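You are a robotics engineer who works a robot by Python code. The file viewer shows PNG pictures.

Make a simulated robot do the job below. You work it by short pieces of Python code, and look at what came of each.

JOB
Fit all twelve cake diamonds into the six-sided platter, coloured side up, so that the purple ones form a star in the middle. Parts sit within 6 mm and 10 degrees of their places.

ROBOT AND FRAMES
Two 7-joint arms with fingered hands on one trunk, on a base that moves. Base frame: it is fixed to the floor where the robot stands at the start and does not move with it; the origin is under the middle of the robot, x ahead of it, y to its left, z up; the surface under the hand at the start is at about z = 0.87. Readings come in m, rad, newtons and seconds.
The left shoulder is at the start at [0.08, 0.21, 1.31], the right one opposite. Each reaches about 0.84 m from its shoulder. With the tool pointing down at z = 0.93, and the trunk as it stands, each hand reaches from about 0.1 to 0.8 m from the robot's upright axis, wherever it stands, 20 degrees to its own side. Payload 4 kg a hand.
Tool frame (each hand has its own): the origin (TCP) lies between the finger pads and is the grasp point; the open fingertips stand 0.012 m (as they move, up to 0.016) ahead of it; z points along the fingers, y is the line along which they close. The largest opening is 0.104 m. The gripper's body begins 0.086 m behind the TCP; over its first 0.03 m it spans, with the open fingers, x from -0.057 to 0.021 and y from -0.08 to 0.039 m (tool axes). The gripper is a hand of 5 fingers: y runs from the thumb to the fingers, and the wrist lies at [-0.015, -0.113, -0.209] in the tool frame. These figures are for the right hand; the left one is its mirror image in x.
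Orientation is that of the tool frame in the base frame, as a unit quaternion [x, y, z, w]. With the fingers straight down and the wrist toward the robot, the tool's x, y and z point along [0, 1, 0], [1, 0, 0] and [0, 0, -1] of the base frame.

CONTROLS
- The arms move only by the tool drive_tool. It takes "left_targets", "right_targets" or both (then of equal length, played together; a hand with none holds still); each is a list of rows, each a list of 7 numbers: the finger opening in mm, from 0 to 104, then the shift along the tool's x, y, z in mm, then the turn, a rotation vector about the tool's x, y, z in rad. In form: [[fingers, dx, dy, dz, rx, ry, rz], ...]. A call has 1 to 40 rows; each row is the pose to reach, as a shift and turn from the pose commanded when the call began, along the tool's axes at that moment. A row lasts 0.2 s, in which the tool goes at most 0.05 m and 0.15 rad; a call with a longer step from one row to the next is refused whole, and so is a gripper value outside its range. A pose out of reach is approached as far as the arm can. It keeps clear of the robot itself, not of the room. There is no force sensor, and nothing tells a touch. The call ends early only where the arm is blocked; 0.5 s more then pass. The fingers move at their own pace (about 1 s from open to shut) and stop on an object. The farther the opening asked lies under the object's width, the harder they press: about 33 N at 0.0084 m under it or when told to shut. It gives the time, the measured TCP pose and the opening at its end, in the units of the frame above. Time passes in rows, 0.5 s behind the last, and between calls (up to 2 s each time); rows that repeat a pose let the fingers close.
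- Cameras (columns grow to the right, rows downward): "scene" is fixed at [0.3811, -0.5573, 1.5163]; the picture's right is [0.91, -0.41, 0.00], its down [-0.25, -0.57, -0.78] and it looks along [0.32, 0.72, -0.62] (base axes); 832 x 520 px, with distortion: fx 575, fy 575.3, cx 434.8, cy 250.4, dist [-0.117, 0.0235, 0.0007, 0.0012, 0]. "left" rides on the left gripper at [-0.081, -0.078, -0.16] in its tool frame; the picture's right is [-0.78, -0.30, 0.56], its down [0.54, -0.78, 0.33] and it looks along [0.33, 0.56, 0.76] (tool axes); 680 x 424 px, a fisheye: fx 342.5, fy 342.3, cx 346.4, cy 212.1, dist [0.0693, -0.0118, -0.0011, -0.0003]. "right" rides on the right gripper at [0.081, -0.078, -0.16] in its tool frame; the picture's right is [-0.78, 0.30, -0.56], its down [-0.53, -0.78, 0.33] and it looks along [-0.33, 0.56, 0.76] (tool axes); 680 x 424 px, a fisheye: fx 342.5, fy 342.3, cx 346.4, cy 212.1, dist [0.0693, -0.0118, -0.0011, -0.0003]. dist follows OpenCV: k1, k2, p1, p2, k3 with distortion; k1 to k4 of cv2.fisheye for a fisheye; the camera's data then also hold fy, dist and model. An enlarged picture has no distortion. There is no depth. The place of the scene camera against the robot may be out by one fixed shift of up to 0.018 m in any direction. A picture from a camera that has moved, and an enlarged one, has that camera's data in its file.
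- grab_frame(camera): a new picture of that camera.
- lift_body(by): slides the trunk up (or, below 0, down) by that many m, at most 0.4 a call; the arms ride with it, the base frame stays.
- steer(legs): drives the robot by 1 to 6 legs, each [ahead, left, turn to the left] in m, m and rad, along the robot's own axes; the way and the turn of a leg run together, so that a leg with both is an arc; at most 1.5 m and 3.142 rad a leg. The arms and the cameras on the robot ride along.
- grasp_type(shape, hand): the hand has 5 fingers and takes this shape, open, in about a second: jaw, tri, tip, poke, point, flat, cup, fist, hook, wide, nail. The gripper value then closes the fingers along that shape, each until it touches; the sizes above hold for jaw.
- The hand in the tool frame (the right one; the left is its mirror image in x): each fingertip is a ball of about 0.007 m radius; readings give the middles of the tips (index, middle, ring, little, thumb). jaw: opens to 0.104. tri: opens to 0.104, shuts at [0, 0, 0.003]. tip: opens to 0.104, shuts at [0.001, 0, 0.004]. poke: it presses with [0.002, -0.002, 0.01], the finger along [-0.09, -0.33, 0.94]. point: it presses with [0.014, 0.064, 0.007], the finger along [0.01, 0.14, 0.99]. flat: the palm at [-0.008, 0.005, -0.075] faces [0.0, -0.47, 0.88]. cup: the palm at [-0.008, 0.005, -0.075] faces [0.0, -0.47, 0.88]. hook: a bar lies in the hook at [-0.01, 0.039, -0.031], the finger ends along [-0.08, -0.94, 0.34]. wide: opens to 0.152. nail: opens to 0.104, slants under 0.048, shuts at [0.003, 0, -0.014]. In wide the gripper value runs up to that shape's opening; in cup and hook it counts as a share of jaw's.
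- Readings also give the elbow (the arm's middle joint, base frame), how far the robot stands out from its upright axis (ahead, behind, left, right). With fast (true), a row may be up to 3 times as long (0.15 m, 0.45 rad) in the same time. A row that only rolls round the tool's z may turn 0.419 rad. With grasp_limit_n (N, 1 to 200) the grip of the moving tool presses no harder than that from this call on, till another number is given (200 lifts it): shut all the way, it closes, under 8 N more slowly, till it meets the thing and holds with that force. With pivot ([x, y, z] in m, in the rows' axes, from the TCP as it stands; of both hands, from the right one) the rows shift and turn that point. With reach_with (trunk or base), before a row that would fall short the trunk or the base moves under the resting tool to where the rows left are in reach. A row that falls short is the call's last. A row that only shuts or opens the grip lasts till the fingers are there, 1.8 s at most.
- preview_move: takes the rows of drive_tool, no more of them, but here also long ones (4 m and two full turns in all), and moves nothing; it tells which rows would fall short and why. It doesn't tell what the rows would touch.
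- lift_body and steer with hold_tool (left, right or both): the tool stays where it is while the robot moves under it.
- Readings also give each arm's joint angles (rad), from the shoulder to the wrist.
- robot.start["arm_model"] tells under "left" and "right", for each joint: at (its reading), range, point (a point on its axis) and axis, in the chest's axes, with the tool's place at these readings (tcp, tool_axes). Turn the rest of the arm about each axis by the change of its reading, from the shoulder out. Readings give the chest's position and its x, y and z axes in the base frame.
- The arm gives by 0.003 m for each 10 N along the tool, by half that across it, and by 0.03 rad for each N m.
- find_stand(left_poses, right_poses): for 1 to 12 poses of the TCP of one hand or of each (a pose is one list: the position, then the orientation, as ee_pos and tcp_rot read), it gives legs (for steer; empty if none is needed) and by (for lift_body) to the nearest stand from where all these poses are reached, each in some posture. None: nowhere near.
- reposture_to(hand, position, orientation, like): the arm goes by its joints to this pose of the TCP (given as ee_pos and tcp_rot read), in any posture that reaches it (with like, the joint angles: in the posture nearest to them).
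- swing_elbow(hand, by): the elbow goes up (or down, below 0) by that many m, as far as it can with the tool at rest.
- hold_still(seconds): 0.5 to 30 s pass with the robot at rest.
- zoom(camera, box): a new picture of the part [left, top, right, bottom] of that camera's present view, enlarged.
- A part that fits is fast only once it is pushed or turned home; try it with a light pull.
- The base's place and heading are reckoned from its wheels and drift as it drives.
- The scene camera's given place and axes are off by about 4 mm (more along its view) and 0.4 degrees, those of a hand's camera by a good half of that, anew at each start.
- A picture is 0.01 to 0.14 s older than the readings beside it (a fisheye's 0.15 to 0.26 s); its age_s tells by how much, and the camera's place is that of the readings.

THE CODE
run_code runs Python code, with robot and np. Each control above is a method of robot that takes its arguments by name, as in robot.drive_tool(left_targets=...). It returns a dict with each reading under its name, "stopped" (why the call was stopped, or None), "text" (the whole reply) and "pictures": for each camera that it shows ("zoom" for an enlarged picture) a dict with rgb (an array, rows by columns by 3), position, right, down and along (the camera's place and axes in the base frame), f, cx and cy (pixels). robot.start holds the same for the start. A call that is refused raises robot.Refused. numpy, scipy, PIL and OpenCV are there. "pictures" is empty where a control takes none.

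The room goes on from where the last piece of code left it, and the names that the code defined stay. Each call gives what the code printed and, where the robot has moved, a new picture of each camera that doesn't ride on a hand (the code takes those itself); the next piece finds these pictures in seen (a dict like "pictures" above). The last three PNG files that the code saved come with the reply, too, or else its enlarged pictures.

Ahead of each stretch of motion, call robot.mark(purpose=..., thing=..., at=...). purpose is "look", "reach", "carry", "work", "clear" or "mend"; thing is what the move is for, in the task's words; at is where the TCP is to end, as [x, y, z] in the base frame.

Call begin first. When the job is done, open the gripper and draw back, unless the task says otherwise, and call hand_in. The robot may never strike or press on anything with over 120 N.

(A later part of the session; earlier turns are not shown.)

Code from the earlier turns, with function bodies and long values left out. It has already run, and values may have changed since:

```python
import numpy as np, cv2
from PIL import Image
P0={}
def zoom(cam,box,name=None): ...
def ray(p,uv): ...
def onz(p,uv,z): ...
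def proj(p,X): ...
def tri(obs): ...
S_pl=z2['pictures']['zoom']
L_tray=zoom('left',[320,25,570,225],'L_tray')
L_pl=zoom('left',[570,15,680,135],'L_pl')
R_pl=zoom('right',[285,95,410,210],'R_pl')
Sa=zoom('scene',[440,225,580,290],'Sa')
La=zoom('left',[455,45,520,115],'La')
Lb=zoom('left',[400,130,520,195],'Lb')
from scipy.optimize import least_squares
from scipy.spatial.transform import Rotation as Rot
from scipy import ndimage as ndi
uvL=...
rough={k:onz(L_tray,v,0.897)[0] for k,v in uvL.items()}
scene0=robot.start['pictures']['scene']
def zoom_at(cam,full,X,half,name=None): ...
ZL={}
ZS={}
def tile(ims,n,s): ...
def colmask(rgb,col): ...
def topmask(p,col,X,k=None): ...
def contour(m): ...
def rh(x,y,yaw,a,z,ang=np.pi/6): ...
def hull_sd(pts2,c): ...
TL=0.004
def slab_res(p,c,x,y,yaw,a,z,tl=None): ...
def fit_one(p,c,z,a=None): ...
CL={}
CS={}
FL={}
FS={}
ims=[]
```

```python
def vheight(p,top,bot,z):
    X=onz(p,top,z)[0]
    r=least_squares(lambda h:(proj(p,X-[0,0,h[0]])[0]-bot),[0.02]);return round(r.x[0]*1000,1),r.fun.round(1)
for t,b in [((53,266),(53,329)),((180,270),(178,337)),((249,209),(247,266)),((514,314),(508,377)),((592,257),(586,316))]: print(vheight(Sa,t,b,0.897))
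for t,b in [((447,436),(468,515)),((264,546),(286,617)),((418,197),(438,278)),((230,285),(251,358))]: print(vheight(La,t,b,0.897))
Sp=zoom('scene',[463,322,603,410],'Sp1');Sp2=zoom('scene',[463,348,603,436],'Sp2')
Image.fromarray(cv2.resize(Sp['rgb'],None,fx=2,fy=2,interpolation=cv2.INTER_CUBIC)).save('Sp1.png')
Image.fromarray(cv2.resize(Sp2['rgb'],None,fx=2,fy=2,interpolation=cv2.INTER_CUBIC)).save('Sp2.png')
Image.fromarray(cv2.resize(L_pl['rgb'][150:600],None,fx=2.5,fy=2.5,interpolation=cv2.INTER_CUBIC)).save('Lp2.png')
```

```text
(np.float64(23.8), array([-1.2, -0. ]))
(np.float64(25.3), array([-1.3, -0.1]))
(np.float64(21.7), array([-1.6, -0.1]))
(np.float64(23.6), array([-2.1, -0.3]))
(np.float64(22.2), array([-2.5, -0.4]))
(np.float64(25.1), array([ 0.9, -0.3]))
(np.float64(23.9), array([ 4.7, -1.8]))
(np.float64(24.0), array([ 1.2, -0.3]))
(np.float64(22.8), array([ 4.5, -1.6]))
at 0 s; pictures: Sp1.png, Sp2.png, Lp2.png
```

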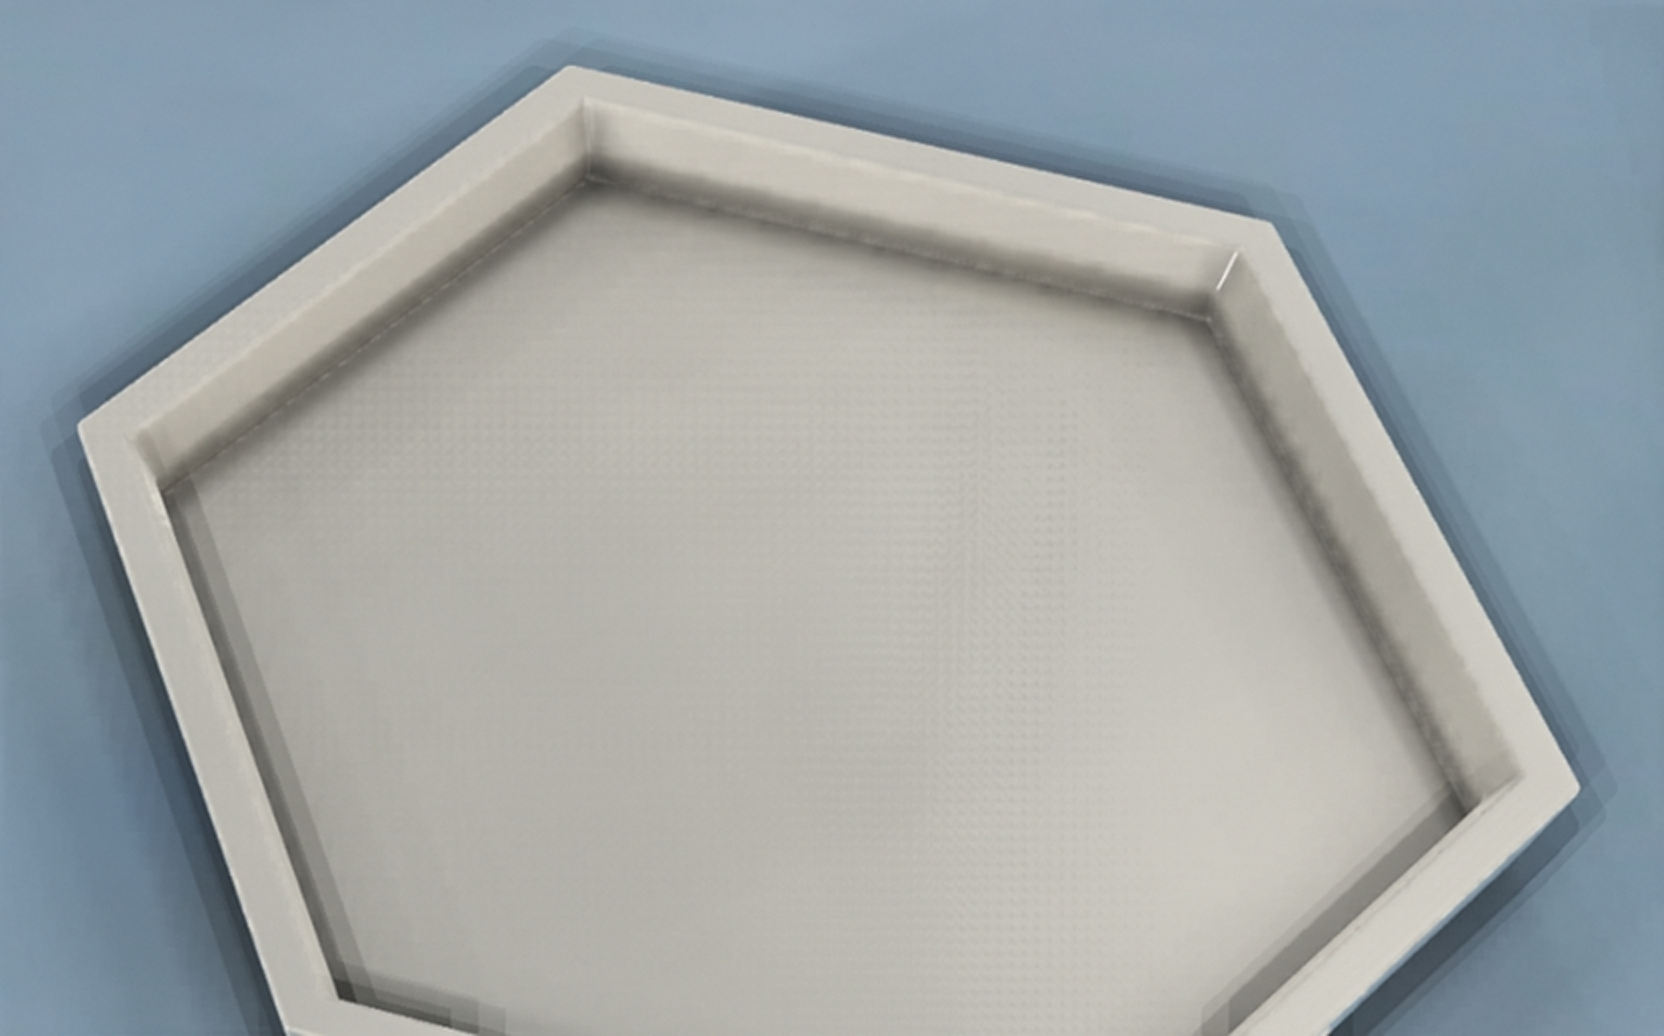

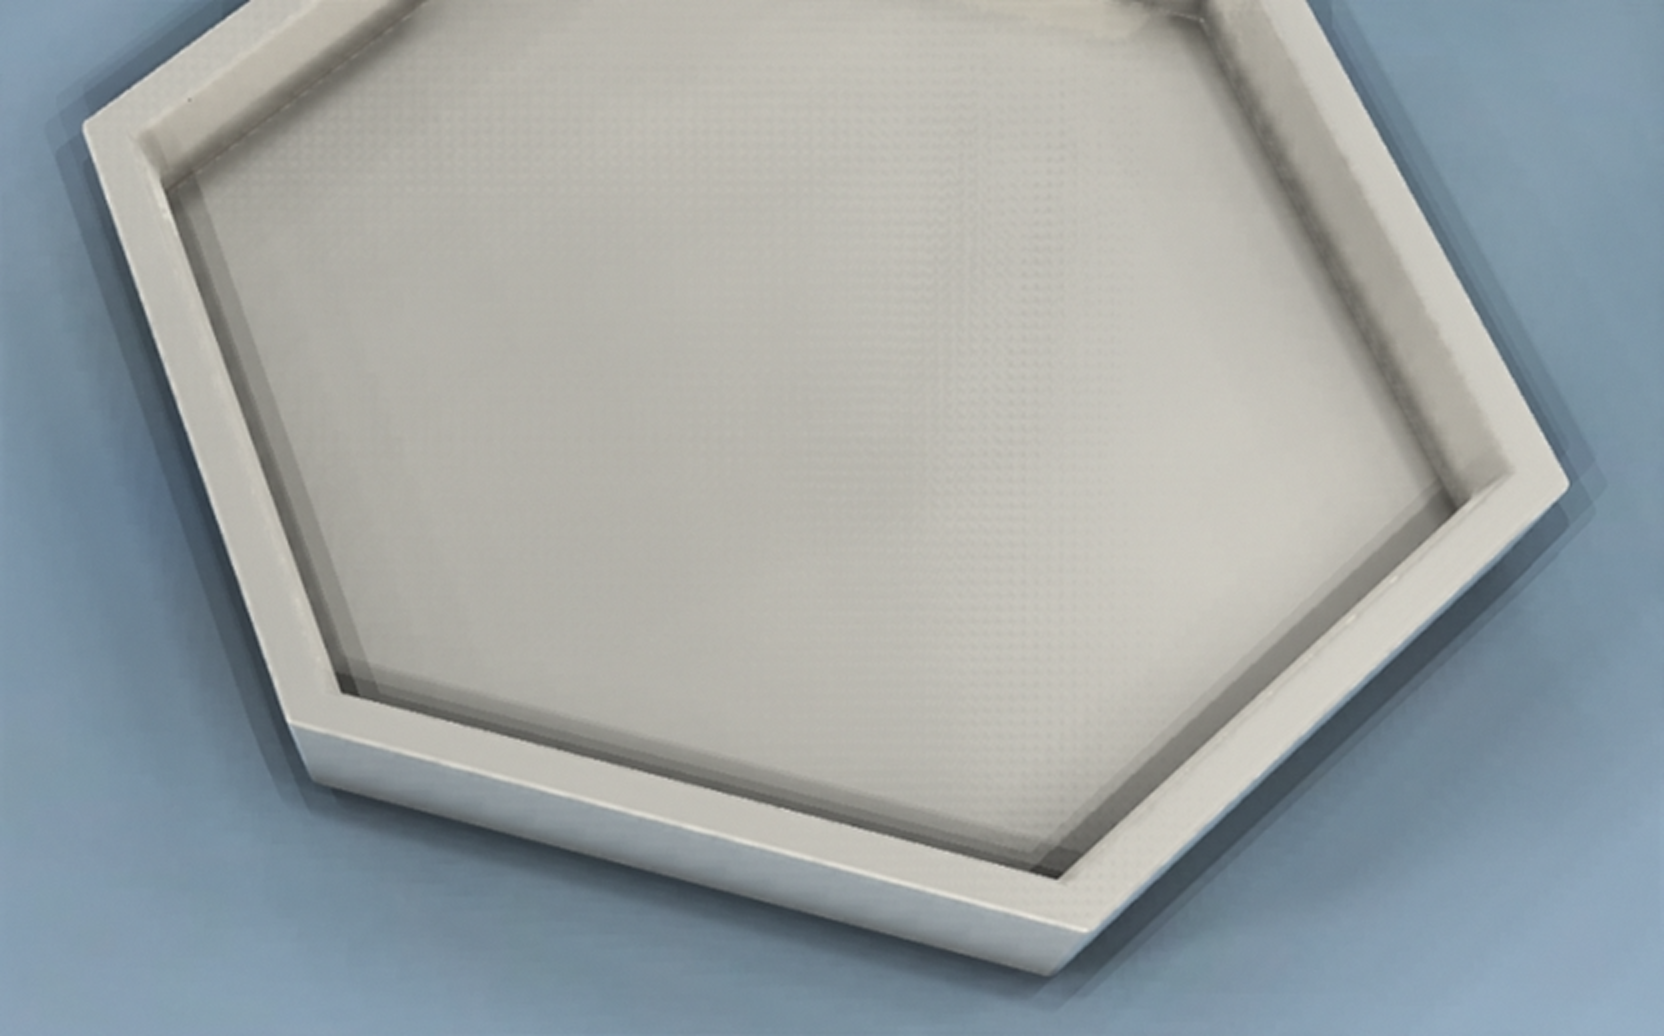

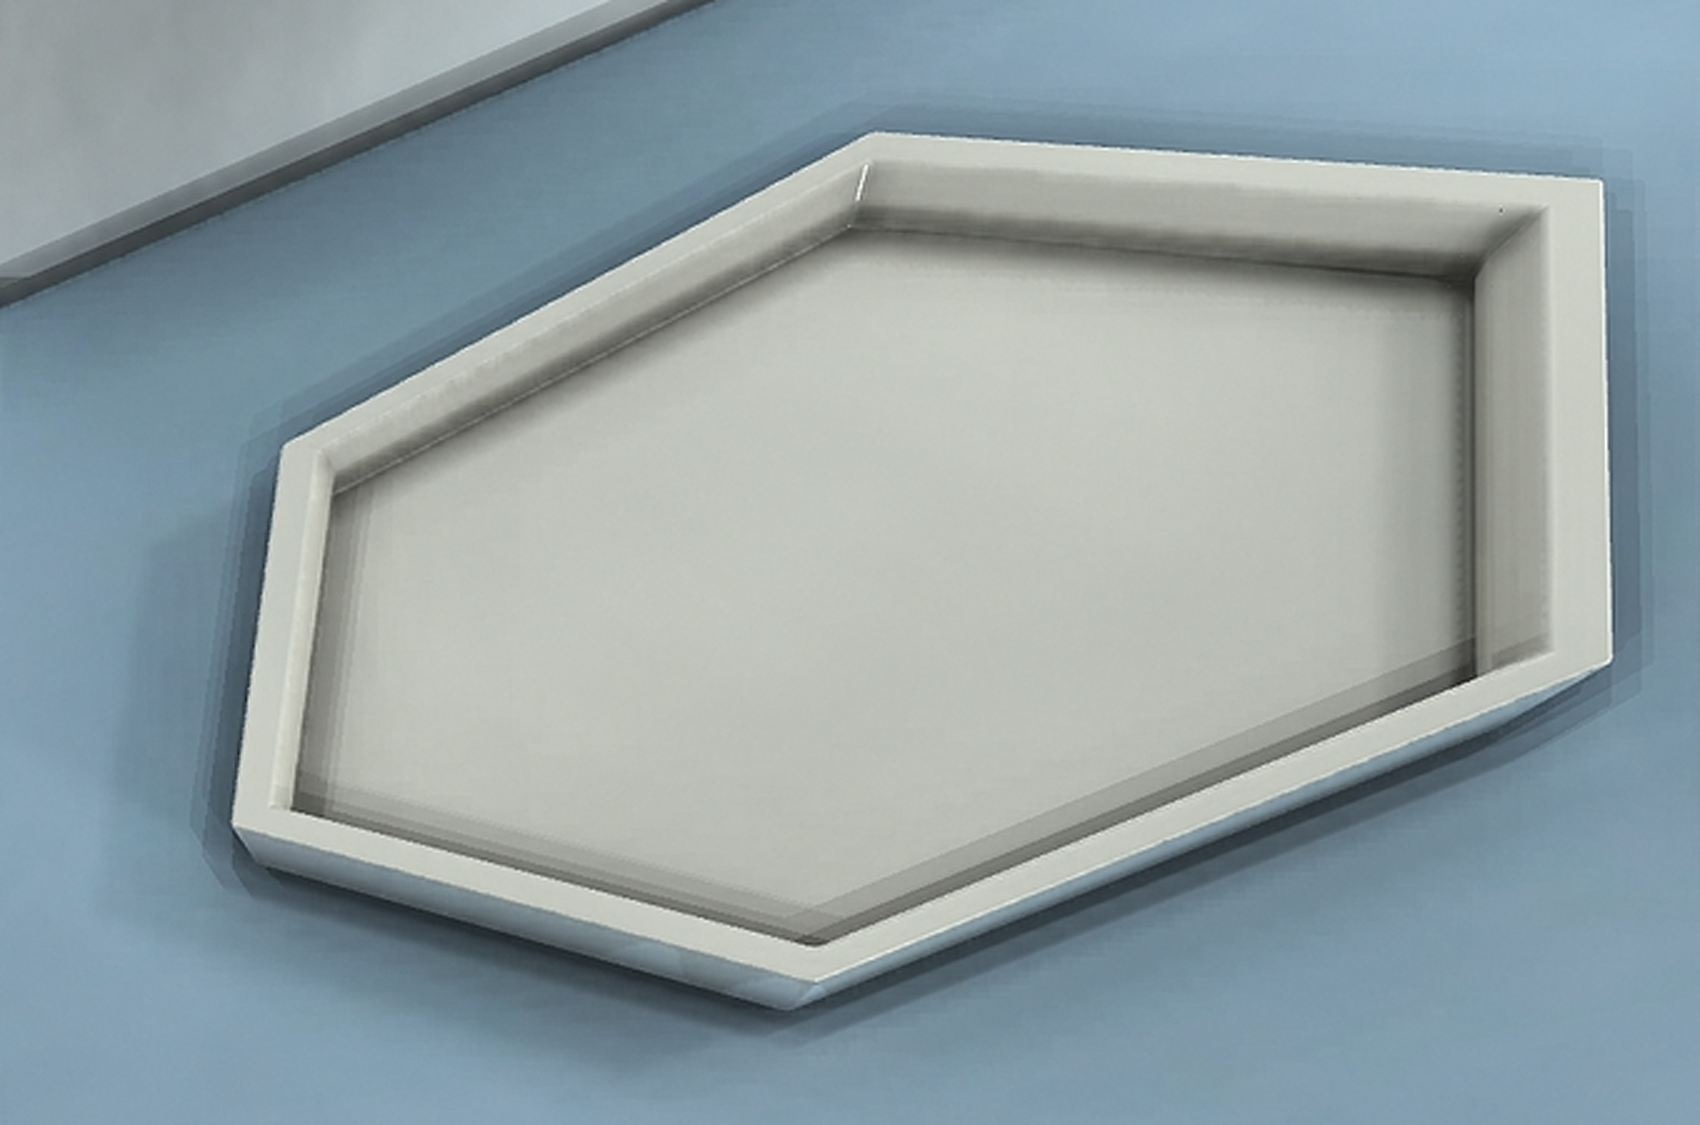

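```python
def hexv(c,yaw,R,z,k): 
    a=yaw+np.radians(60)*k; return np.array([c[0]+R*np.cos(a),c[1]+R*np.sin(a),z])
# k: B=0 (18.6 deg), A=1, F=2, E=3, D=4, C=5
h=lambda u,v:((u+0.5)/2-0.5,(v+0.5)/2-0.5)
l=lambda u,v:((u+0.5)/2.5-0.5,(v+0.5)/2.5-0.5+150)
obsS=[(Sp,'o',1,h(570,64)),(Sp,'o',0,h(1273,221)),(Sp,'o',5,h(1582,790)),(Sp,'o',2,h(76,426)),(Sp2,'o',3,h(288,722)),(Sp2,'o',4,h(1089,934)),
(Sp,'i',1,h(585,98)),(Sp,'i',0,h(1238,250)),(Sp,'i',5,h(1524,776)),(Sp,'i',2,h(128,437)),
(Sp,'f',1,h(591,179)),(Sp,'f',0,h(1210,320)),(Sp2,'b',3,h(312,779)),(Sp2,'b',4,h(1050,977))]
obsL=[(L_pl,'o',0,l(284,444)),(L_pl,'o',5,l(873,131)),(L_pl,'o',4,l(1603,180)),(L_pl,'o',3,l(1613,661)),(L_pl,'o',2,l(818,983)),(L_pl,'o',1,l(231,823)),
(L_pl,'i',5,l(866,165)),(L_pl,'i',4,l(1549,207)),(L_pl,'i',3,l(1553,653)),(L_pl,'i',1,l(270,806)),(L_pl,'i',0,l(316,451)),
(L_pl,'f',5,l(850,227)),(L_pl,'f',4,l(1473,288)),(L_pl,'b',2,l(791,1011)),(L_pl,'b',1,l(256,863))]
def fitpl(obs,zt):
    def f(t):
        r=[]
        for p,ty,k,uv in obs:
            R,z={'o':(t[3],zt),'i':(t[4],zt),'f':(t[5],zt-t[6]),'b':(t[3],zt-t[7])}[ty]
            r+=list(proj(p,hexv(t[:2],t[2],R,z,k))[0]-uv)
        return np.array(r)
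    r=least_squares(f,[0.705,-0.15,0.32,0.091,0.082,0.078,0.014,0.02],x_scale=1e-3)
    return r.x,r.fun.round(1)
for o in (obsS,obsL):
    x,e=fitpl(o,0.89);print(x,np.degrees(x[2]),e)
# left-right triangulation
for k,uvR,uvl in [(1,(119,103),l(231,823)),(0,(354,94),l(284,444)),(5,(548,303),l(873,131)),(2,(90,374),l(818,983))]:
    print(tri([(R_pl,uvR),(L_pl,uvl)]))
```

```text
[ 0.7141 -0.1422  0.3175  0.0905  0.0846  0.0804  0.0103  0.0104] 18.190508763484843 [  1.    2.2  -1.8   2.   -3.3  -1.3   3.3  -0.    2.   -0.9  -1.7  -2.7   0.6   1.2   1.5  -0.9   0.1  -0.5   0.3   0.1  -0.6  -0.2  -0.6   0.
 -12.6  -1.8  11.7   3.3]
[ 0.7032 -0.1518  0.3328  0.09    0.0843  0.0807  0.0118  0.0104] 19.067693295038882 [ 1.2  0.8  0.1  1.3 -1.3  1.  -1.  -0.1  0.2 -1.1  2.7  0.3  2.3 -2.6 -0.7  0.1  0.6 -0.6  1.1  0.5  0.8 -0.  -0.   1.2  0.1 -1.   3.4  2.2 -9.4
 -2. ]
(array([ 0.7158, -0.058 ,  0.8976]), [1.2, 1.2])
(array([ 0.7828, -0.1167,  0.8975]), [0.9, 0.9])
(array([ 0.7665, -0.2045,  0.8964]), [1.2, 1.2])
(array([ 0.6306, -0.0864,  0.8986]), [1.3, 1.3])
at 0 s; pictures: none, as the robot has not moved
```

```python
TH=np.radians(-24.2)
U=np.array([np.cos(TH),np.sin(TH),0]);V=np.array([-np.sin(TH),np.cos(TH),0])
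uv_=lambda X:np.stack([np.atleast_2d(X)[:,:2]@U[:2],np.atleast_2d(X)[:,:2]@V[:2]],1)
pl=P0['left'];pr=P0['right']
print('front edge L',uv_(onz(pl,[(330,286),(500,266),(679,240)],0.875)))
print('front edge R',uv_(onz(pr,[(65,2),(200,228),(358,420)],0.875)))
print('back edge L',uv_(onz(pl,[(518,37),(600,12)],0.875)), 'R',uv_(onz(pr,[(340,56),(410,150)],0.875)))
print('left edge L',uv_(onz(pl,[(329,280),(331,220)],0.875)))
print('tray corners',uv_(onz(L_tray,[(492,135),(570,478),(40,586),(52,322)],0.89)))
for k in FL: print(k,uv_(FL[k][:2]),round((np.degrees(FL[k][2]-TH)+90)%180-90,1))
print('platter',uv_(np.array([0.7,-0.15])))
# wall corner (vertical line) seen by left and scene cameras
def plane(p,a,b): d=ray(p,[a,b]);n=np.cross(d[0],d[1]);return n/np.linalg.norm(n)
n1=plane(pl,(220,1),(330,96));sc=dict(scene0);sc['position']=scene0['position']-[0.011,0.009,0]
n2=plane(sc,(598,2),(572,165))
for z in (0.9,1.2):
    A=np.array([n1[:2],n2[:2]]);b=np.array([n1@pl['position']-n1[2]*z,n2@sc['position']-n2[2]*z]);print('corner',uv_(np.linalg.solve(A,b)))
print('left wall foot',uv_(onz(sc,[(255,413),(345,415)],0.0)),uv_(onz(pl,[(464,330),(464,420)],0.0)))
print('base outline',onz(pl,[(594,420),(607,387),(668,354)],0.25),onz(pr,[(5,362),(80,343),(140,370),(160,420)],0.25))
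Lw=zoom('left',[290,60,420,300],'Lw');Lf=zoom('left',[400,220,680,424],'Lf');Rf=zoom('right',[0,30,330,424],'Rf')
```

```text
front edge L [[0.4481 0.6945]
 [0.4552 0.4132]
 [0.453  0.1747]]
front edge R [[ 0.4453  0.5648]
 [ 0.4479  0.1736]
 [ 0.4489 -0.1348]]
back edge L [[0.8516 0.3148]
 [0.8588 0.1558]] R [[0.8554 0.32  ]
 [0.8569 0.0941]]
left edge L [[0.4587 0.6975]
 [0.57   0.7016]]
tray corners [[0.8381 0.3216]
 [0.5726 0.3219]
 [0.5728 0.6801]
 [0.8397 0.6854]]
G1 [[0.7974 0.3926]] 64.5
P1 [[0.7309 0.3971]] 75.9
P2 [[0.808  0.4797]] -73.4
P3 [[0.7079 0.486 ]] 41.9
P4 [[0.622  0.4002]] 25.0
G2 [[0.6139 0.4633]] 6.9
G3 [[0.6274 0.5148]] 0.0
G4 [[0.7883 0.5621]] -19.8
G5 [[0.7864 0.6382]] 80.6
P5 [[0.6612 0.58  ]] -16.3
P6 [[0.6896 0.6552]] -14.0
G6 [[0.6271 0.6498]] -89.6
platter [[0.7    0.1501]]
corner [[0.8663 0.7236]]
corner [[0.8701 0.7326]]
left wall foot [[-0.0046  0.7164]
 [ 0.2847  0.7148]] [[0.4085 0.7   ]
 [0.0627 0.6978]]
base outline [[ 0.2091  0.18    0.25  ]
 [ 0.2766  0.1094  0.25  ]
 [ 0.2662 -0.0838  0.25  ]] [[ 0.1101  0.2459  0.25  ]
 [ 0.2602  0.0947  0.25  ]
 [ 0.275  -0.0758  0.25  ]
 [ 0.1759 -0.1785  0.25  ]]
at 0 s; pictures: Lw.png, Lf.png, Rf.png
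```

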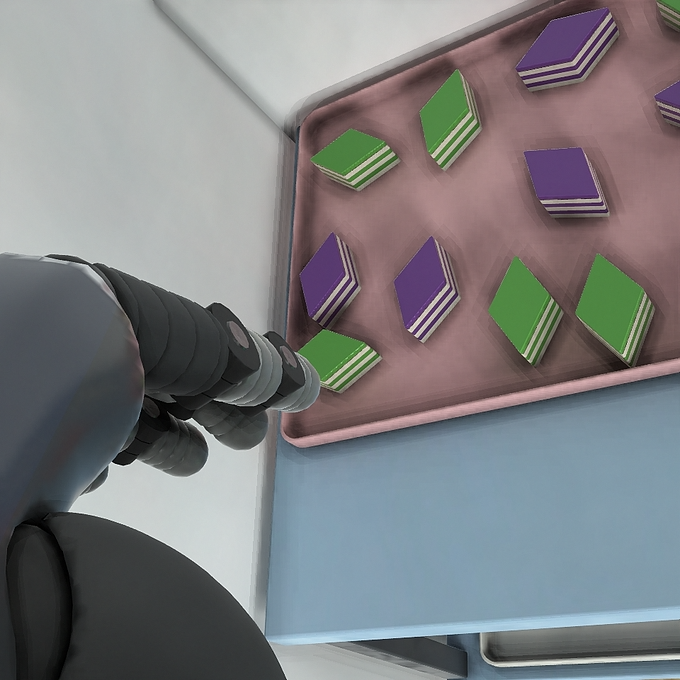

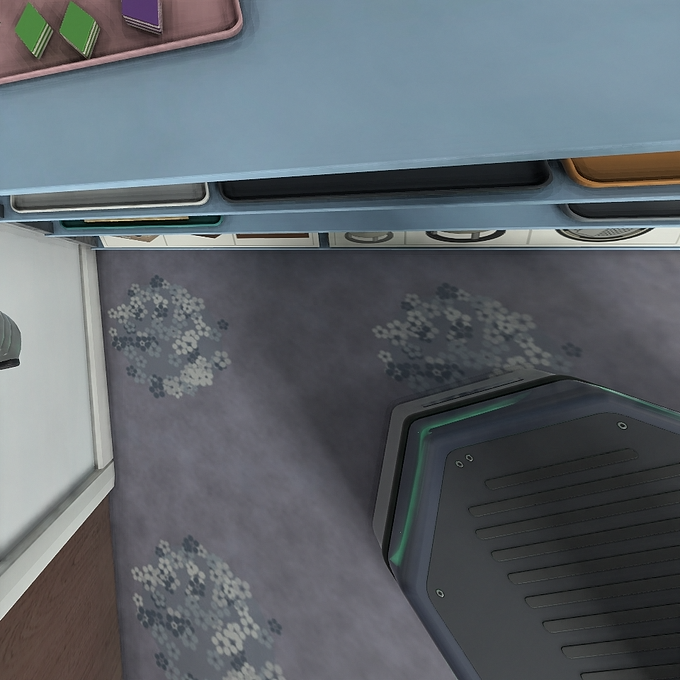

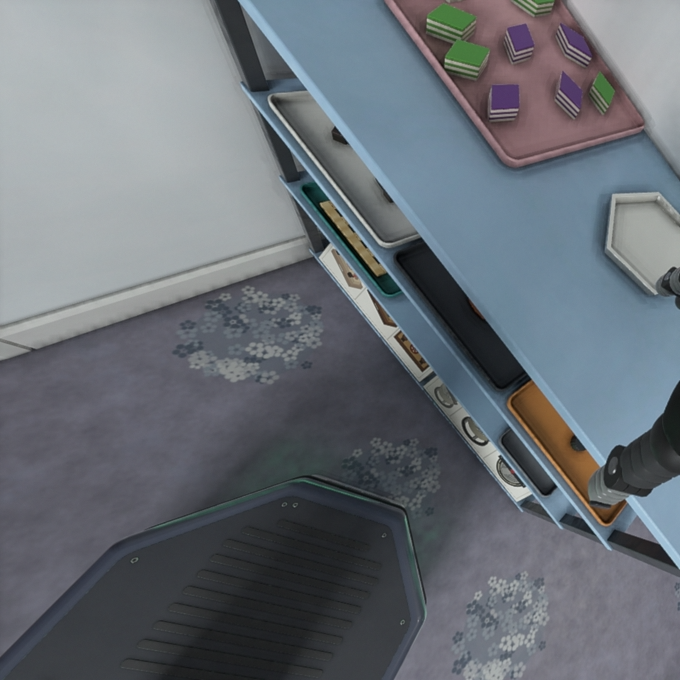

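```python
AM=robot.start['arm_model']
def rodr(a,t):
    K=np.array([[0,-a[2],a[1]],[a[2],0,-a[0]],[-a[1],a[0],0]]);return np.eye(3)+np.sin(t)*K+(1-np.cos(t))*K@K
class Arm:
    def __init__(s,m):
        s.at=np.array(m['at']);s.rng=np.array(m['range']);s.p=np.array(m['point']);s.a=np.array(m['axis']);s.a/=np.linalg.norm(s.a,axis=1,keepdims=True)
        s.t=np.array(m['tcp']);s.R=Rot.from_matrix(np.array(m['tool_axes']).T).as_matrix()
    def fk(s,q):
        R=np.eye(3);t=np.zeros(3);P=[];A=[]
        for i in range(7):
            P.append(R@s.p[i]+t);A.append(R@s.a[i])
            Ri=rodr(s.a[i],q[i]-s.at[i]);t=t+R@(s.p[i]-Ri@s.p[i]);R=R@Ri
        return R@s.t+t,R@s.R,np.array(P),np.array(A)
    def ik(s,x,Rt,q0,n=60,k=0.3):
        q=np.array(q0,float);mid=s.rng.mean(1);hw=(s.rng[:,1]-s.rng[:,0])/2
        for it in range(n):
            t,R,P,A=s.fk(q)
            e=np.r_[x-t,0.3*Rot.from_matrix(Rt@R.T).as_rotvec()]
            J=np.vstack([np.cross(A,t-P).T,0.3*A.T])
            Ji=J.T@np.linalg.inv(J@J.T+1e-4*np.eye(6))
            g=-k*((q-mid)/hw)**5 if it<n-10 else np.zeros(7)
            dq=Ji@e+(np.eye(7)-Ji@J)@g
            dq*=min(1,0.3/(np.abs(dq).max()+1e-9))
            q=np.clip(q+dq,s.rng[:,0],s.rng[:,1])
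        t,R,P,A=s.fk(q)
        return q,np.linalg.norm(np.r_[x-t,0.3*Rot.from_matrix(Rt@R.T).as_rotvec()]),np.minimum(q-s.rng[:,0],s.rng[:,1]-q),P
LA=Arm(AM['left']);RA=Arm(AM['right'])
def Rz(a): return Rot.from_euler('z',a).as_matrix()
R0=np.array([[0,1,0],[1,0,0],[0,0,-1.]])
def toolR(psi,tilt=0,pitch=0):  # psi: heading of tool y (rad); tilt>0: little-finger side (left hand) rises
    return Rz(psi)@R0@Rot.from_euler('y',tilt).as_matrix()@Rot.from_euler('x',pitch).as_matrix()
print(toolR(0,0.26)@[0.05,0,0],toolR(0,0.26)@[0,0,-0.1])
T=lambda k:uv_(FL[k][:2])[0]
picks={'G1':4.5,'G5':20.6,'G6':30.4,'G2':66.9,'G3':60,'G4':40.2,'P1':15.9,'P2':-13.4,'P3':-18.1,'P4':-35,'P5':43.7,'P6':46}
poses=[(k,T(k),picks[k]) for k in picks]
C=np.array([0.70,0.15]);e_=lambda d:np.array([np.cos(np.radians(d)),np.sin(np.radians(d))])
for m in (0,1):
  for k in range(6):
    phi=42.8+60*k; psi=phi-30 if (k+1)%2==m else phi+30
    psi=(psi+80)%180-80
    poses.append((f'g{m}{k}',C+0.06*e_(phi),psi))
def evalstand(u,v,hd,dz,tilt=0,ps=poses,verbose=False):
    Rb=Rz(np.radians(hd));o=np.array([u,v,1.309+dz]);out=[]
    for n,xy,psi in ps:
        x=Rb.T@(np.r_[xy,0.9]-o);Rt=Rb.T@toolR(np.radians(psi),np.radians(tilt))
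        q,e,m,P=LA.ik(x,Rt,LA.at)
        el=Rb@P[3]+o
        out.append((e,m.min()))
        if verbose: print(n,round(psi),round(e*1000,1),q.round(2),'m',m.min().round(2),m.argmin(),'elbow',el.round(2))
    out=np.array(out);return out[:,0].max().round(4),out[:,1].min().round(2),(out[:,0]>0.001).sum()
import time;t0=time.time()
print(evalstand(0.13,0.15,-20,0,0,verbose=True),time.time()-t0)
```

```text
[0.     0.0483 0.0129] [ 0.     -0.0257  0.0966]
G1 4 0.0 [ 0.75  0.51 -0.33  1.25  0.16 -1.1  -0.01] m 0.91 5 elbow [0.39 0.38 1.04]
G5 21 0.0 [ 0.98  0.78 -0.01  0.81  0.2  -0.97 -0.32] m 0.78 3 elbow [0.43 0.44 1.08]
G6 30 0.0 [ 0.97  0.38  0.31  1.43  0.14 -1.2  -0.43] m 0.81 5 elbow [0.35 0.37 1.02]
G2 67 0.0 [ 0.74  0.07 -0.25  1.77 -0.53 -1.49  0.97] m 0.52 5 elbow [0.27 0.33 1.01]
G3 60 0.0 [ 0.8   0.13 -0.11  1.71 -0.4  -1.34  0.7 ] m 0.66 5 elbow [0.29 0.33 1.01]
G4 40 0.0 [ 0.83  0.63 -0.14  1.06 -0.15 -1.08  0.39] m 0.93 5 elbow [0.41 0.4  1.06]
P1 16 0.0 [ 0.76  0.29 -0.3   1.54 -0.03 -1.18  0.18] m 0.83 5 elbow [0.33 0.35 1.02]
P2 -13 0.0 [ 0.91  0.69 -0.24  0.97  0.53 -1.12 -0.67] m 0.89 5 elbow [0.42 0.42 1.07]
P3 -18 0.0 [ 1.    0.42 -0.1   1.35  0.53 -1.35 -0.87] m 0.66 5 elbow [0.36 0.39 1.03]
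P4 -35 0.0 [ 0.95  0.14 -0.07  1.7   0.59 -1.54 -1.07] m 0.47 5 elbow [0.29 0.33 1.01]
P5 44 0.0 [ 0.88  0.29  0.06  1.53 -0.13 -1.18  0.18] m 0.82 5 elbow [0.33 0.35 1.02]
P6 46 0.0 [ 0.94  0.51  0.13  1.24 -0.12 -1.1   0.09] m 0.91 5 elbow [0.38 0.39 1.04]
g00 73 0.0 [-0.34  0.75  0.4   0.9  -0.92 -1.65  1.61] m 0.36 5 elbow [0.42 0.19 1.08]
g01 73 0.0 [-0.56  0.58  0.61  1.22 -0.97 -1.7   1.51] m 0.31 5 elbow [0.36 0.19 1.05]
g02 13 0.0 [ 0.32  0.15 -0.6   1.71 -0.4  -1.41  0.85] m 0.6 5 elbow [0.3  0.33 1.01]
g03 13 0.0 [ 0.06  0.3  -0.51  1.55 -0.4  -1.46  1.  ] m 0.54 5 elbow [0.35 0.31 1.02]
g04 -47 0.0 [ 0.45  0.5  -0.66  1.34  0.48 -1.12 -0.29] m 0.89 5 elbow [0.4  0.35 1.04]
g05 -47 0.0 [ 0.5   0.6  -0.62  1.2   0.6  -1.1  -0.44] m 0.9 5 elbow [0.43 0.35 1.05]
g10 13 0.0 [ 0.33  0.42 -0.49  1.4  -0.24 -1.3   0.76] m 0.71 5 elbow [0.38 0.33 1.03]
g11 -47 0.0 [ 0.75  0.31 -0.58  1.55  0.55 -1.28 -0.64] m 0.72 5 elbow [0.34 0.36 1.02]
g12 -47 0.0 [ 0.67  0.17 -0.59  1.69  0.43 -1.28 -0.55] m 0.73 5 elbow [0.3  0.34 1.01]
g13 73 0.0 [-0.83  0.77  0.86  1.04 -1.2  -1.69  1.69] m 0.32 5 elbow [0.34 0.13 1.08]
g14 73 0.0 [-0.51  0.88  0.43  0.69 -0.95 -1.7   1.83] m 0.3 5 elbow [0.41 0.15 1.1 ]
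g15 13 0.0 [ 0.16  0.54 -0.49  1.24 -0.25 -1.31  0.9 ] m 0.7 5 elbow [0.41 0.3  1.04]
(np.float64(0.0), np.float64(0.3), np.int64(0)) 0.9345002174377441
at 0 s; pictures: none, as the robot has not moved
```

```python
for u,v,hd,dz in [(0.12,0.05,0,0),(0.12,0.05,-15,0),(0.12,0.1,-15,0),(0.12,0.0,-15,0),(0.12,0.05,-30,0),(0.12,0.05,-15,0.05),(0.12,0.05,-15,-0.05),(0.12,0.0,10,0),(0.12,0.05,10,0)]:
    print(u,v,hd,dz,evalstand(u,v,hd,dz,0),evalstand(u,v,hd,dz,15))
print(evalstand(0.12,0.05,-10,0,15,verbose=True))
```

```text
0.12 0.05 0 0 (np.float64(0.2161), np.float64(0.0), np.int64(2)) (np.float64(0.2234), np.float64(0.0), np.int64(4))
0.12 0.05 -15 0 (np.float64(0.0507), np.float64(0.0), np.int64(1)) (np.float64(0.0), np.float64(0.22), np.int64(0))
0.12 0.1 -15 0 (np.float64(0.0), np.float64(0.31), np.int64(0)) (np.float64(0.0), np.float64(0.02), np.int64(0))
0.12 0.0 -15 0 (np.float64(0.2333), np.float64(0.0), np.int64(2)) (np.float64(0.0391), np.float64(0.0), np.int64(1))
0.12 0.05 -30 0 (np.float64(0.0471), np.float64(0.0), np.int64(1)) (np.float64(0.0), np.float64(0.29), np.int64(0))
0.12 0.05 -15 0.05 (np.float64(0.072), np.float64(0.0), np.int64(1)) (np.float64(0.1014), np.float64(0.0), np.int64(1))
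0.12 0.05 -15 -0.05 (np.float64(0.0), np.float64(0.21), np.int64(0)) (np.float64(0.0), np.float64(0.19), np.int64(0))
0.12 0.0 10 0 (np.float64(0.3833), np.float64(0.0), np.int64(4)) (np.float64(0.2782), np.float64(0.0), np.int64(6))
0.12 0.05 10 0 (np.float64(0.3151), np.float64(0.0), np.int64(5)) (np.float64(0.3106), np.float64(0.0), np.int64(6))
G1 4 0.0 [ 0.64  0.7  -0.48  0.99  0.04 -0.99 -0.  ] m 0.95 3 elbow [0.39 0.33 1.07]
G5 21 0.0 [ 0.79  1.17 -0.3   0.11  0.17 -0.59 -0.24] m 0.07 3 elbow [0.45 0.4  1.18]
G6 30 0.0 [ 0.97  0.6  -0.02  1.09 -0.05 -1.   -0.32] m 0.9 0 elbow [0.34 0.35 1.05]
G2 67 0.0 [ 0.51  0.4  -0.1   1.38 -0.61 -1.54  0.79] m 0.47 5 elbow [0.32 0.28 1.03]
G3 60 0.0 [ 0.69  0.45 -0.18  1.31 -0.51 -1.4   0.62] m 0.61 5 elbow [0.33 0.3  1.03]
G4 40 0.0 [ 0.67  1.01 -0.38  0.43 -0.21 -0.92  0.5 ] m 0.4 3 elbow [0.44 0.37 1.13]
P1 16 0.0 [ 0.68  0.5  -0.46  1.28 -0.15 -1.15  0.17] m 0.86 5 elbow [0.34 0.31 1.04]
P2 -13 0.0 [ 0.77  0.85 -0.38  0.72  0.49 -0.87 -0.76] m 0.68 3 elbow [0.4  0.37 1.1 ]
P3 -18 0.0 [ 0.94  0.55 -0.27  1.18  0.48 -1.11 -0.97] m 0.9 5 elbow [0.33 0.34 1.04]
P4 -35 0.0 [ 0.95  0.23 -0.2   1.59  0.56 -1.35 -1.26] m 0.66 5 elbow [0.26 0.28 1.01]
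P5 44 0.0 [ 0.85  0.58 -0.21  1.13 -0.3  -1.14  0.26] m 0.87 5 elbow [0.34 0.34 1.05]
P6 46 0.0 [ 0.9   0.83 -0.22  0.72 -0.26 -0.98  0.27] m 0.69 3 elbow [0.39 0.38 1.09]
g00 73 0.0 [-0.12  1.02 -0.15  0.39 -0.51 -1.68  1.55] m 0.33 5 elbow [0.47 0.17 1.14]
g01 73 0.0 [-0.35  0.76  0.44  0.88 -0.98 -1.73  1.31] m 0.28 5 elbow [0.4  0.14 1.08]
g02 13 0.0 [ 0.22  0.28 -0.57  1.57 -0.45 -1.47  0.64] m 0.53 5 elbow [0.3  0.26 1.02]
g03 13 0.0 [-0.02  0.4  -0.48  1.42 -0.46 -1.52  0.77] m 0.48 5 elbow [0.33 0.23 1.03]
g04 -47 0.0 [ 0.44  0.48 -0.75  1.38  0.34 -1.05 -0.43] m 0.96 5 elbow [0.35 0.29 1.04]
g05 -47 0.0 [ 0.47  0.59 -0.7   1.22  0.47 -1.   -0.57] m 1.0 5 elbow [0.38 0.3  1.05]
g10 13 0.0 [ 0.24  0.57 -0.55  1.2  -0.3  -1.33  0.63] m 0.67 5 elbow [0.38 0.26 1.05]
g11 -47 0.0 [ 0.73  0.32 -0.63  1.53  0.47 -1.16 -0.85] m 0.85 5 elbow [0.29 0.3  1.02]
g12 -47 0.0 [ 0.69  0.16 -0.65  1.7   0.33 -1.18 -0.78] m 0.83 5 elbow [0.25 0.27 1.01]
g13 73 0.0 [-0.6   0.84  0.62  0.79 -1.09 -1.79  1.47] m 0.22 5 elbow [0.38 0.09 1.1 ]
g14 73 0.0 [-0.31  1.11 -0.21  0.21 -0.38 -1.71  1.75] m 0.18 3 elbow [0.46 0.12 1.16]
g15 13 0.0 [ 0.08  0.68 -0.56  1.04 -0.29 -1.35  0.76] m 0.66 5 elbow [0.41 0.24 1.07]
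(np.float64(0.0), np.float64(0.07), np.int64(0))
at 0 s; pictures: none, as the robot has not moved
```

```python
for z in (0.0,0.05,0.1): print(z,uv_(onz(Lf,[(110,250),(600,251)],z)).ravel(),uv_(onz(Rf,[(313,258),(520,507)],z)).ravel())
# base corners by two cameras
print(tri([(Lf,(427,420)),(Rf,(300,478))]),tri([(Lf,(558,377)),(Rf,(408,508))]))
print(tri([(Lf,(469,458)),(Rf,(296,505))]),tri([(Lf,(622,425)),(Rf,(384,535))]))
print(evalstand(0.12,0.14,-20,0,0),evalstand(0.12,0.14,-20,0,15))
```

```text
0.0 [ 0.4534  0.666   0.4566 -0.1402] [ 0.4565  0.7126  0.4673 -0.2227]
0.05 [ 0.4497  0.6539  0.4528 -0.1222] [ 0.451   0.689   0.4613 -0.209 ]
0.1 [ 0.446   0.6419  0.4489 -0.1042] [ 0.4454  0.6654  0.4553 -0.1953]
(array([0.2648, 0.0904, 0.3184]), [5.4, 5.4]) (array([ 0.2544, -0.1004,  0.1743]), [4.8, 4.8])
(array([0.2195, 0.0732, 0.298 ]), [0.9, 0.9]) (array([ 0.218 , -0.0819,  0.3086]), [0.3, 0.3])
(np.float64(0.0), np.float64(0.31), np.int64(0)) (np.float64(0.0352), np.float64(0.0), np.int64(1))
at 0 s; pictures: none, as the robot has not moved
```

```python
tgt=0.12*U+0.14*V;th=TH+np.radians(-20)
M=np.array([[np.sin(th),-(1-np.cos(th))],[1-np.cos(th),np.sin(th)]])/th
al=np.linalg.solve(M,tgt[:2]-[0.0025,0.0023]);print(tgt,al,th)
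endL=tgt+Rz(th)@np.array([0.537,0.247,1.18])
robot.mark(purpose='reach',thing='cake diamonds and six-sided platter',at=[float(a) for a in endL])
r=robot.steer(legs=[[float(al[0]),float(al[1]),float(th)]])
print(r['text']);last=r
```

```text
[0.1668 0.0785 0.    ] [0.1267 0.1358] -0.7714355293814936
clock: 2.5
left_ee_pos: [0.7232, -0.1212, 1.1836]
left_tcp_rot: [0.921, 0.389, -0.001, -0.001]
left_grip_width: 0.104
left_shape: jaw
left_fingertips: [[-0.0055, 0.0587, 0.0026], [0.0105, 0.059, 0.0035], [0.0276, 0.0602, 0.0004], [0.043, 0.0568, -0.0193], [0.0002, -0.0592, 0.0019]]
left_joint angles: [0.433, 0.981, -0.356, 1.738, 0.407, -1.976, 0.169]
left_elbow: [0.5935, 0.0979, 1.1262]
right_ee_pos: [0.3898, -0.2868, 1.0943]
right_tcp_rot: [0.921, 0.389, 0.0, 0.0]
right_grip_width: 0.1035
right_shape: jaw
right_fingertips: [[0.0066, 0.0584, 0.0029], [-0.0106, 0.0594, 0.0042], [-0.0283, 0.0593, -0.0006], [-0.0433, 0.056, -0.0186], [-0.0001, -0.0594, 0.002]]
right_joint angles: [-0.496, 0.45, 0.108, 2.199, -0.305, -2.014, 0.161]
right_elbow: [0.1828, -0.16, 1.0324]
trunk travel left (down, up): [-0.685, 0.155]
robot x, y, heading: [0.167, 0.074, -0.774]
stands out: [0.614, 0.27, 0.379, 0.297]
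chest position: [0.1658, 0.0742, 1.3096]
chest axes: [[0.7171, -0.697, -0.0015], [0.697, 0.7171, -0.0004], [0.0013, -0.0007, 1.0]]
at 3 s; pictures: scene
```

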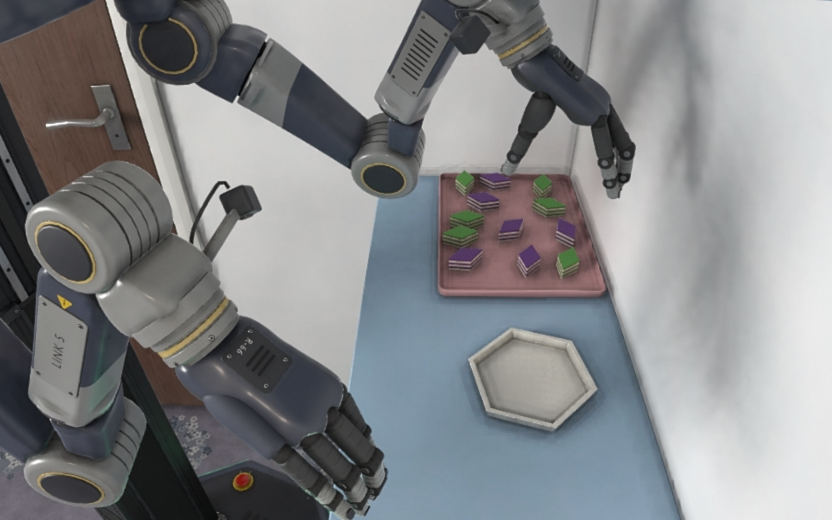

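```python
robot.mark(purpose='reach',thing='purple cake diamond',at=[0.7232,-0.1212,1.1836])
r=robot.grasp_type(shape='tip',hand='left');print(r['text']);last=r
P1={}
for c in ('left','right'):
    P1[c]=robot.grab_frame(camera=c)['pictures'][c]
    Image.fromarray(P1[c]['rgb']).resize((1360,848),Image.LANCZOS).save(f'{c}0.png')
print(seen['scene']['position'],seen['scene']['along'])
Hs=zoom('scene',[440,0,700,210],'Hs')
```

```text
clock: 3.4
left_ee_pos: [0.7242, -0.121, 1.1823]
left_tcp_rot: [0.921, 0.389, -0.001, -0.001]
left_grip_width: 0.0981
left_shape: tip
left_fingertips: [[0.0009, 0.0579, 0.002], [0.0089, -0.0034, -0.0435], [0.0263, -0.0084, -0.0494], [0.0367, -0.0094, -0.0548], [0.0002, -0.0592, 0.0019]]
left_joint angles: [0.433, 0.981, -0.356, 1.737, 0.405, -1.976, 0.169]
left_elbow: [0.5935, 0.0979, 1.1262]
right_ee_pos: [0.3901, -0.2886, 1.0942]
right_tcp_rot: [0.921, 0.389, -0.001, 0.0]
right_grip_width: 0.1035
right_shape: jaw
right_fingertips: [[0.0066, 0.0584, 0.0029], [-0.0106, 0.0594, 0.0042], [-0.0283, 0.0593, -0.0006], [-0.0433, 0.056, -0.0186], [-0.0001, -0.0594, 0.002]]
right_joint angles: [-0.494, 0.452, 0.11, 2.197, -0.305, -2.012, 0.159]
right_elbow: [0.1828, -0.16, 1.0324]
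trunk travel left (down, up): [-0.685, 0.155]
robot x, y, heading: [0.167, 0.074, -0.774]
stands out: [0.607, 0.27, 0.379, 0.297]
chest position: [0.1658, 0.0742, 1.3097]
chest axes: [[0.7171, -0.6969, -0.0025], [0.6969, 0.7171, -0.0006], [0.0023, -0.0013, 1.0]]
[ 0.381  -0.5573  1.5163] [ 0.32    0.7156 -0.6209]
at 5 s; pictures: scene, left0.png, right0.png, Hs.png
```

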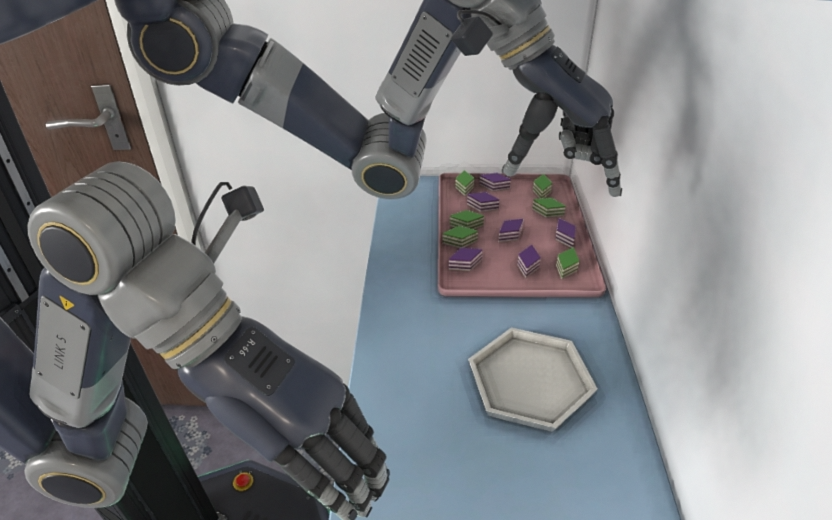

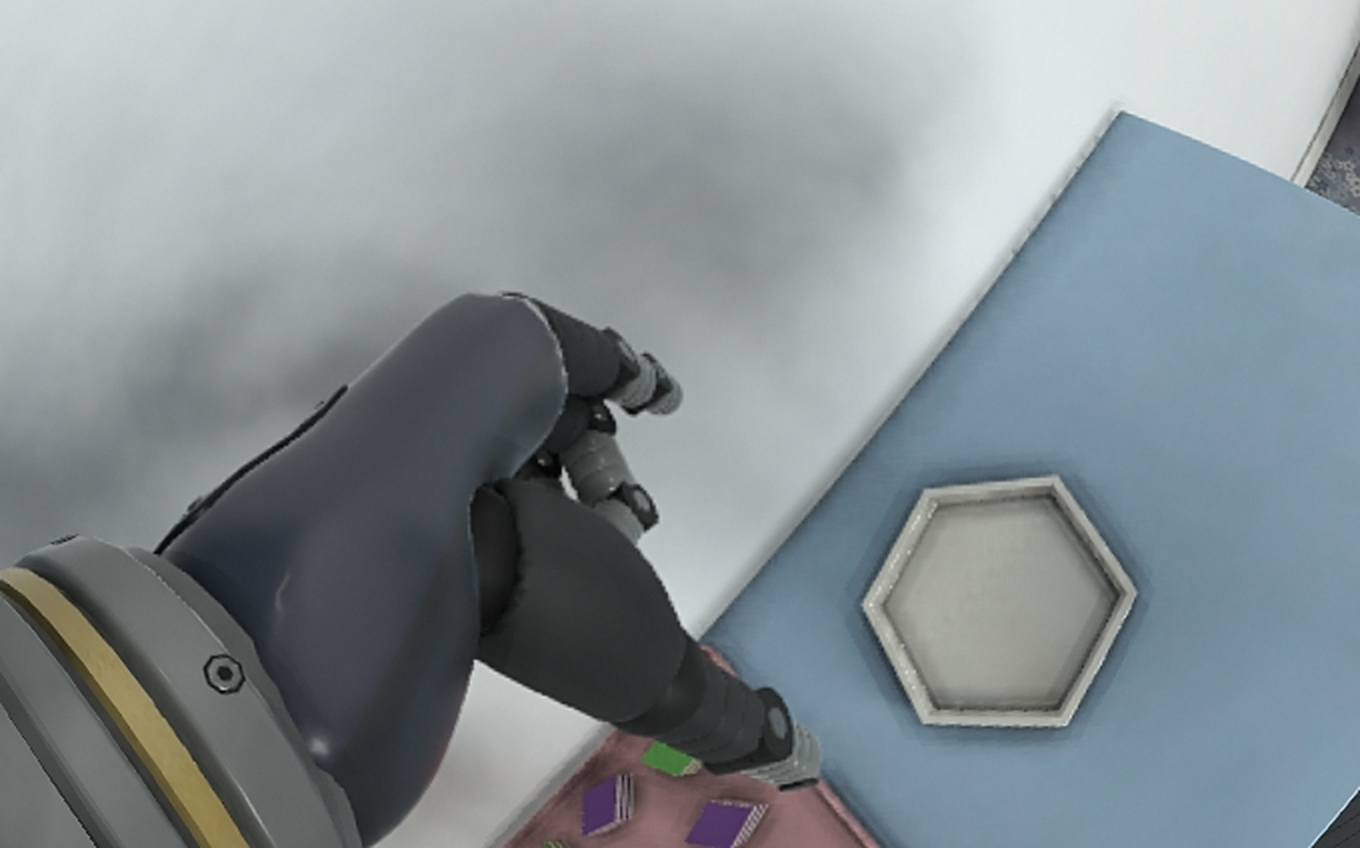

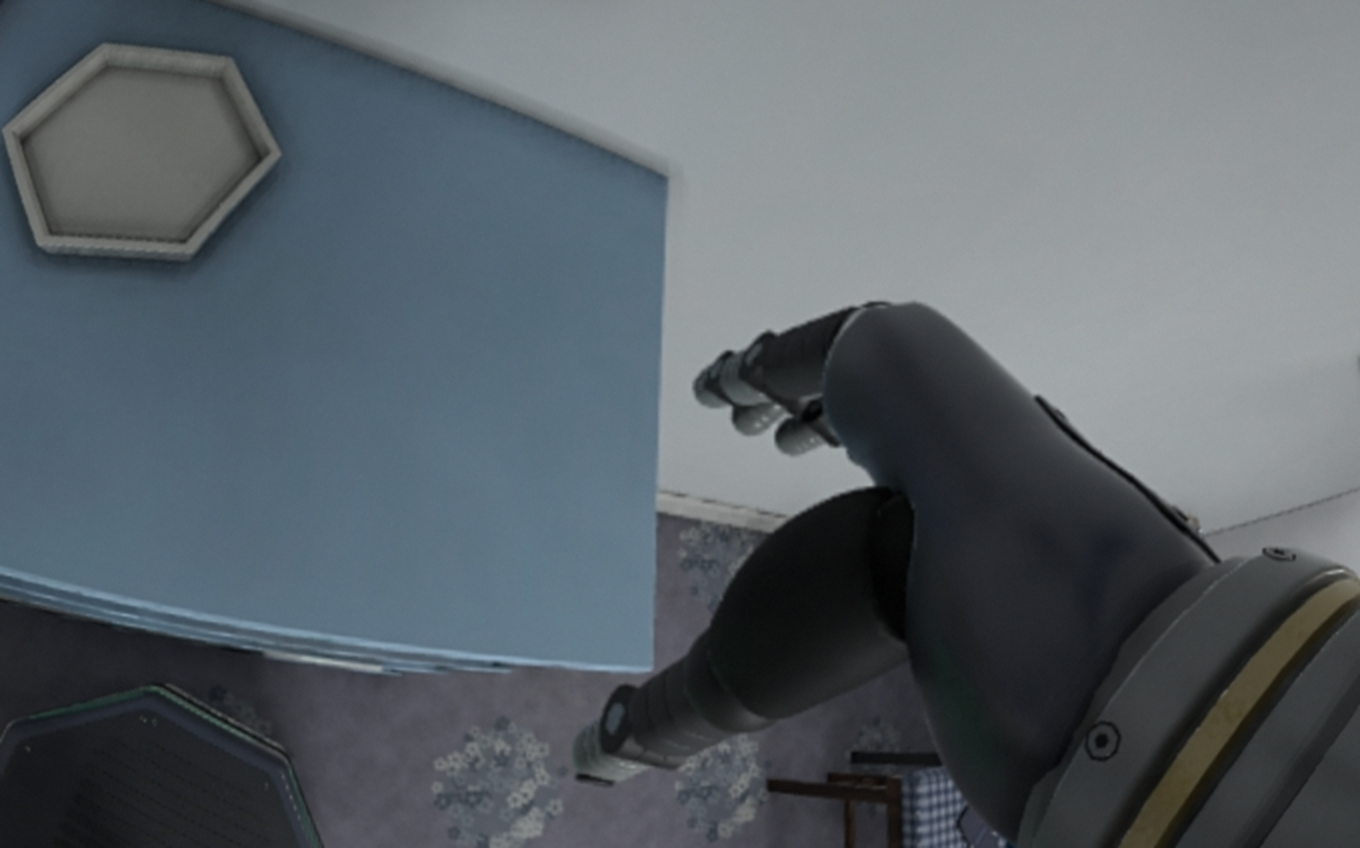

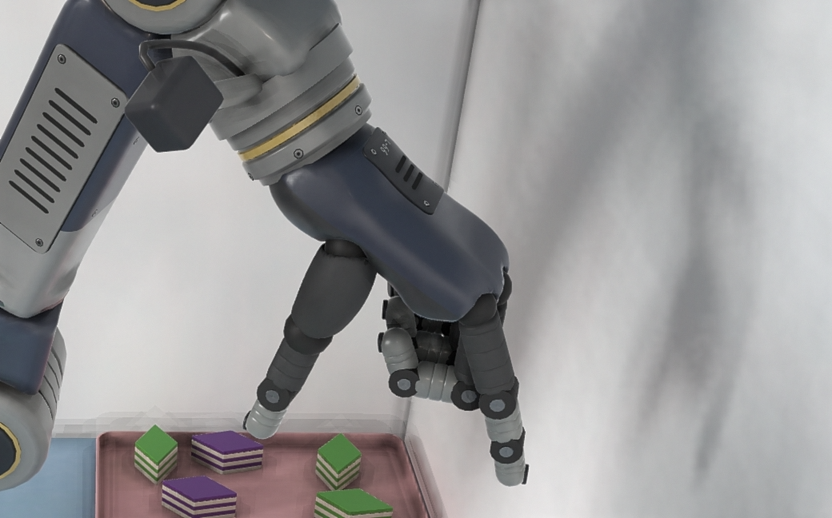

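```python
L1=zoom('left',[425,228,575,378],'L1');R1=zoom('right',[0,5,148,145],'R1')
L1t=zoom('left',[250,340,420,424],'L1t')
def platter_contour(p,X):
    f=cv2.GaussianBlur(p['rgb'].astype(np.float32),(0,0),0.8)+1
    q=f[...,2]/f[...,0]
    uv=proj(p,X)[0].astype(int);uv=np.clip(uv,3,np.array(q.shape[::-1])-4)
    q0=np.median(q[uv[1]-3:uv[1]+3,uv[0]-3:uv[0]+3])
    m=(q<q0+0.17).astype(np.uint8);m=cv2.morphologyEx(m,cv2.MORPH_OPEN,np.ones((5,5),np.uint8))
    lab,n=ndi.label(m);m=(lab==lab[uv[1],uv[0]]).astype(np.uint8)
    return contour(m)
ims=[]
for p in (L1,R1,L_pl,S_pl):
    c=platter_contour(p,[0.70,-0.15,0.89]);im=p['rgb'].copy()
    for q in c.astype(int): im[q[1],q[0]]=(255,0,0)
    ims.append(cv2.copyMakeBorder(im,0,680-im.shape[0],0,832-im.shape[1],0))
Image.fromarray(tile(ims,2,(832,680))).save('t.png')
```

```text
at 8 s; pictures: R1.png, L1t.png, t.png
```

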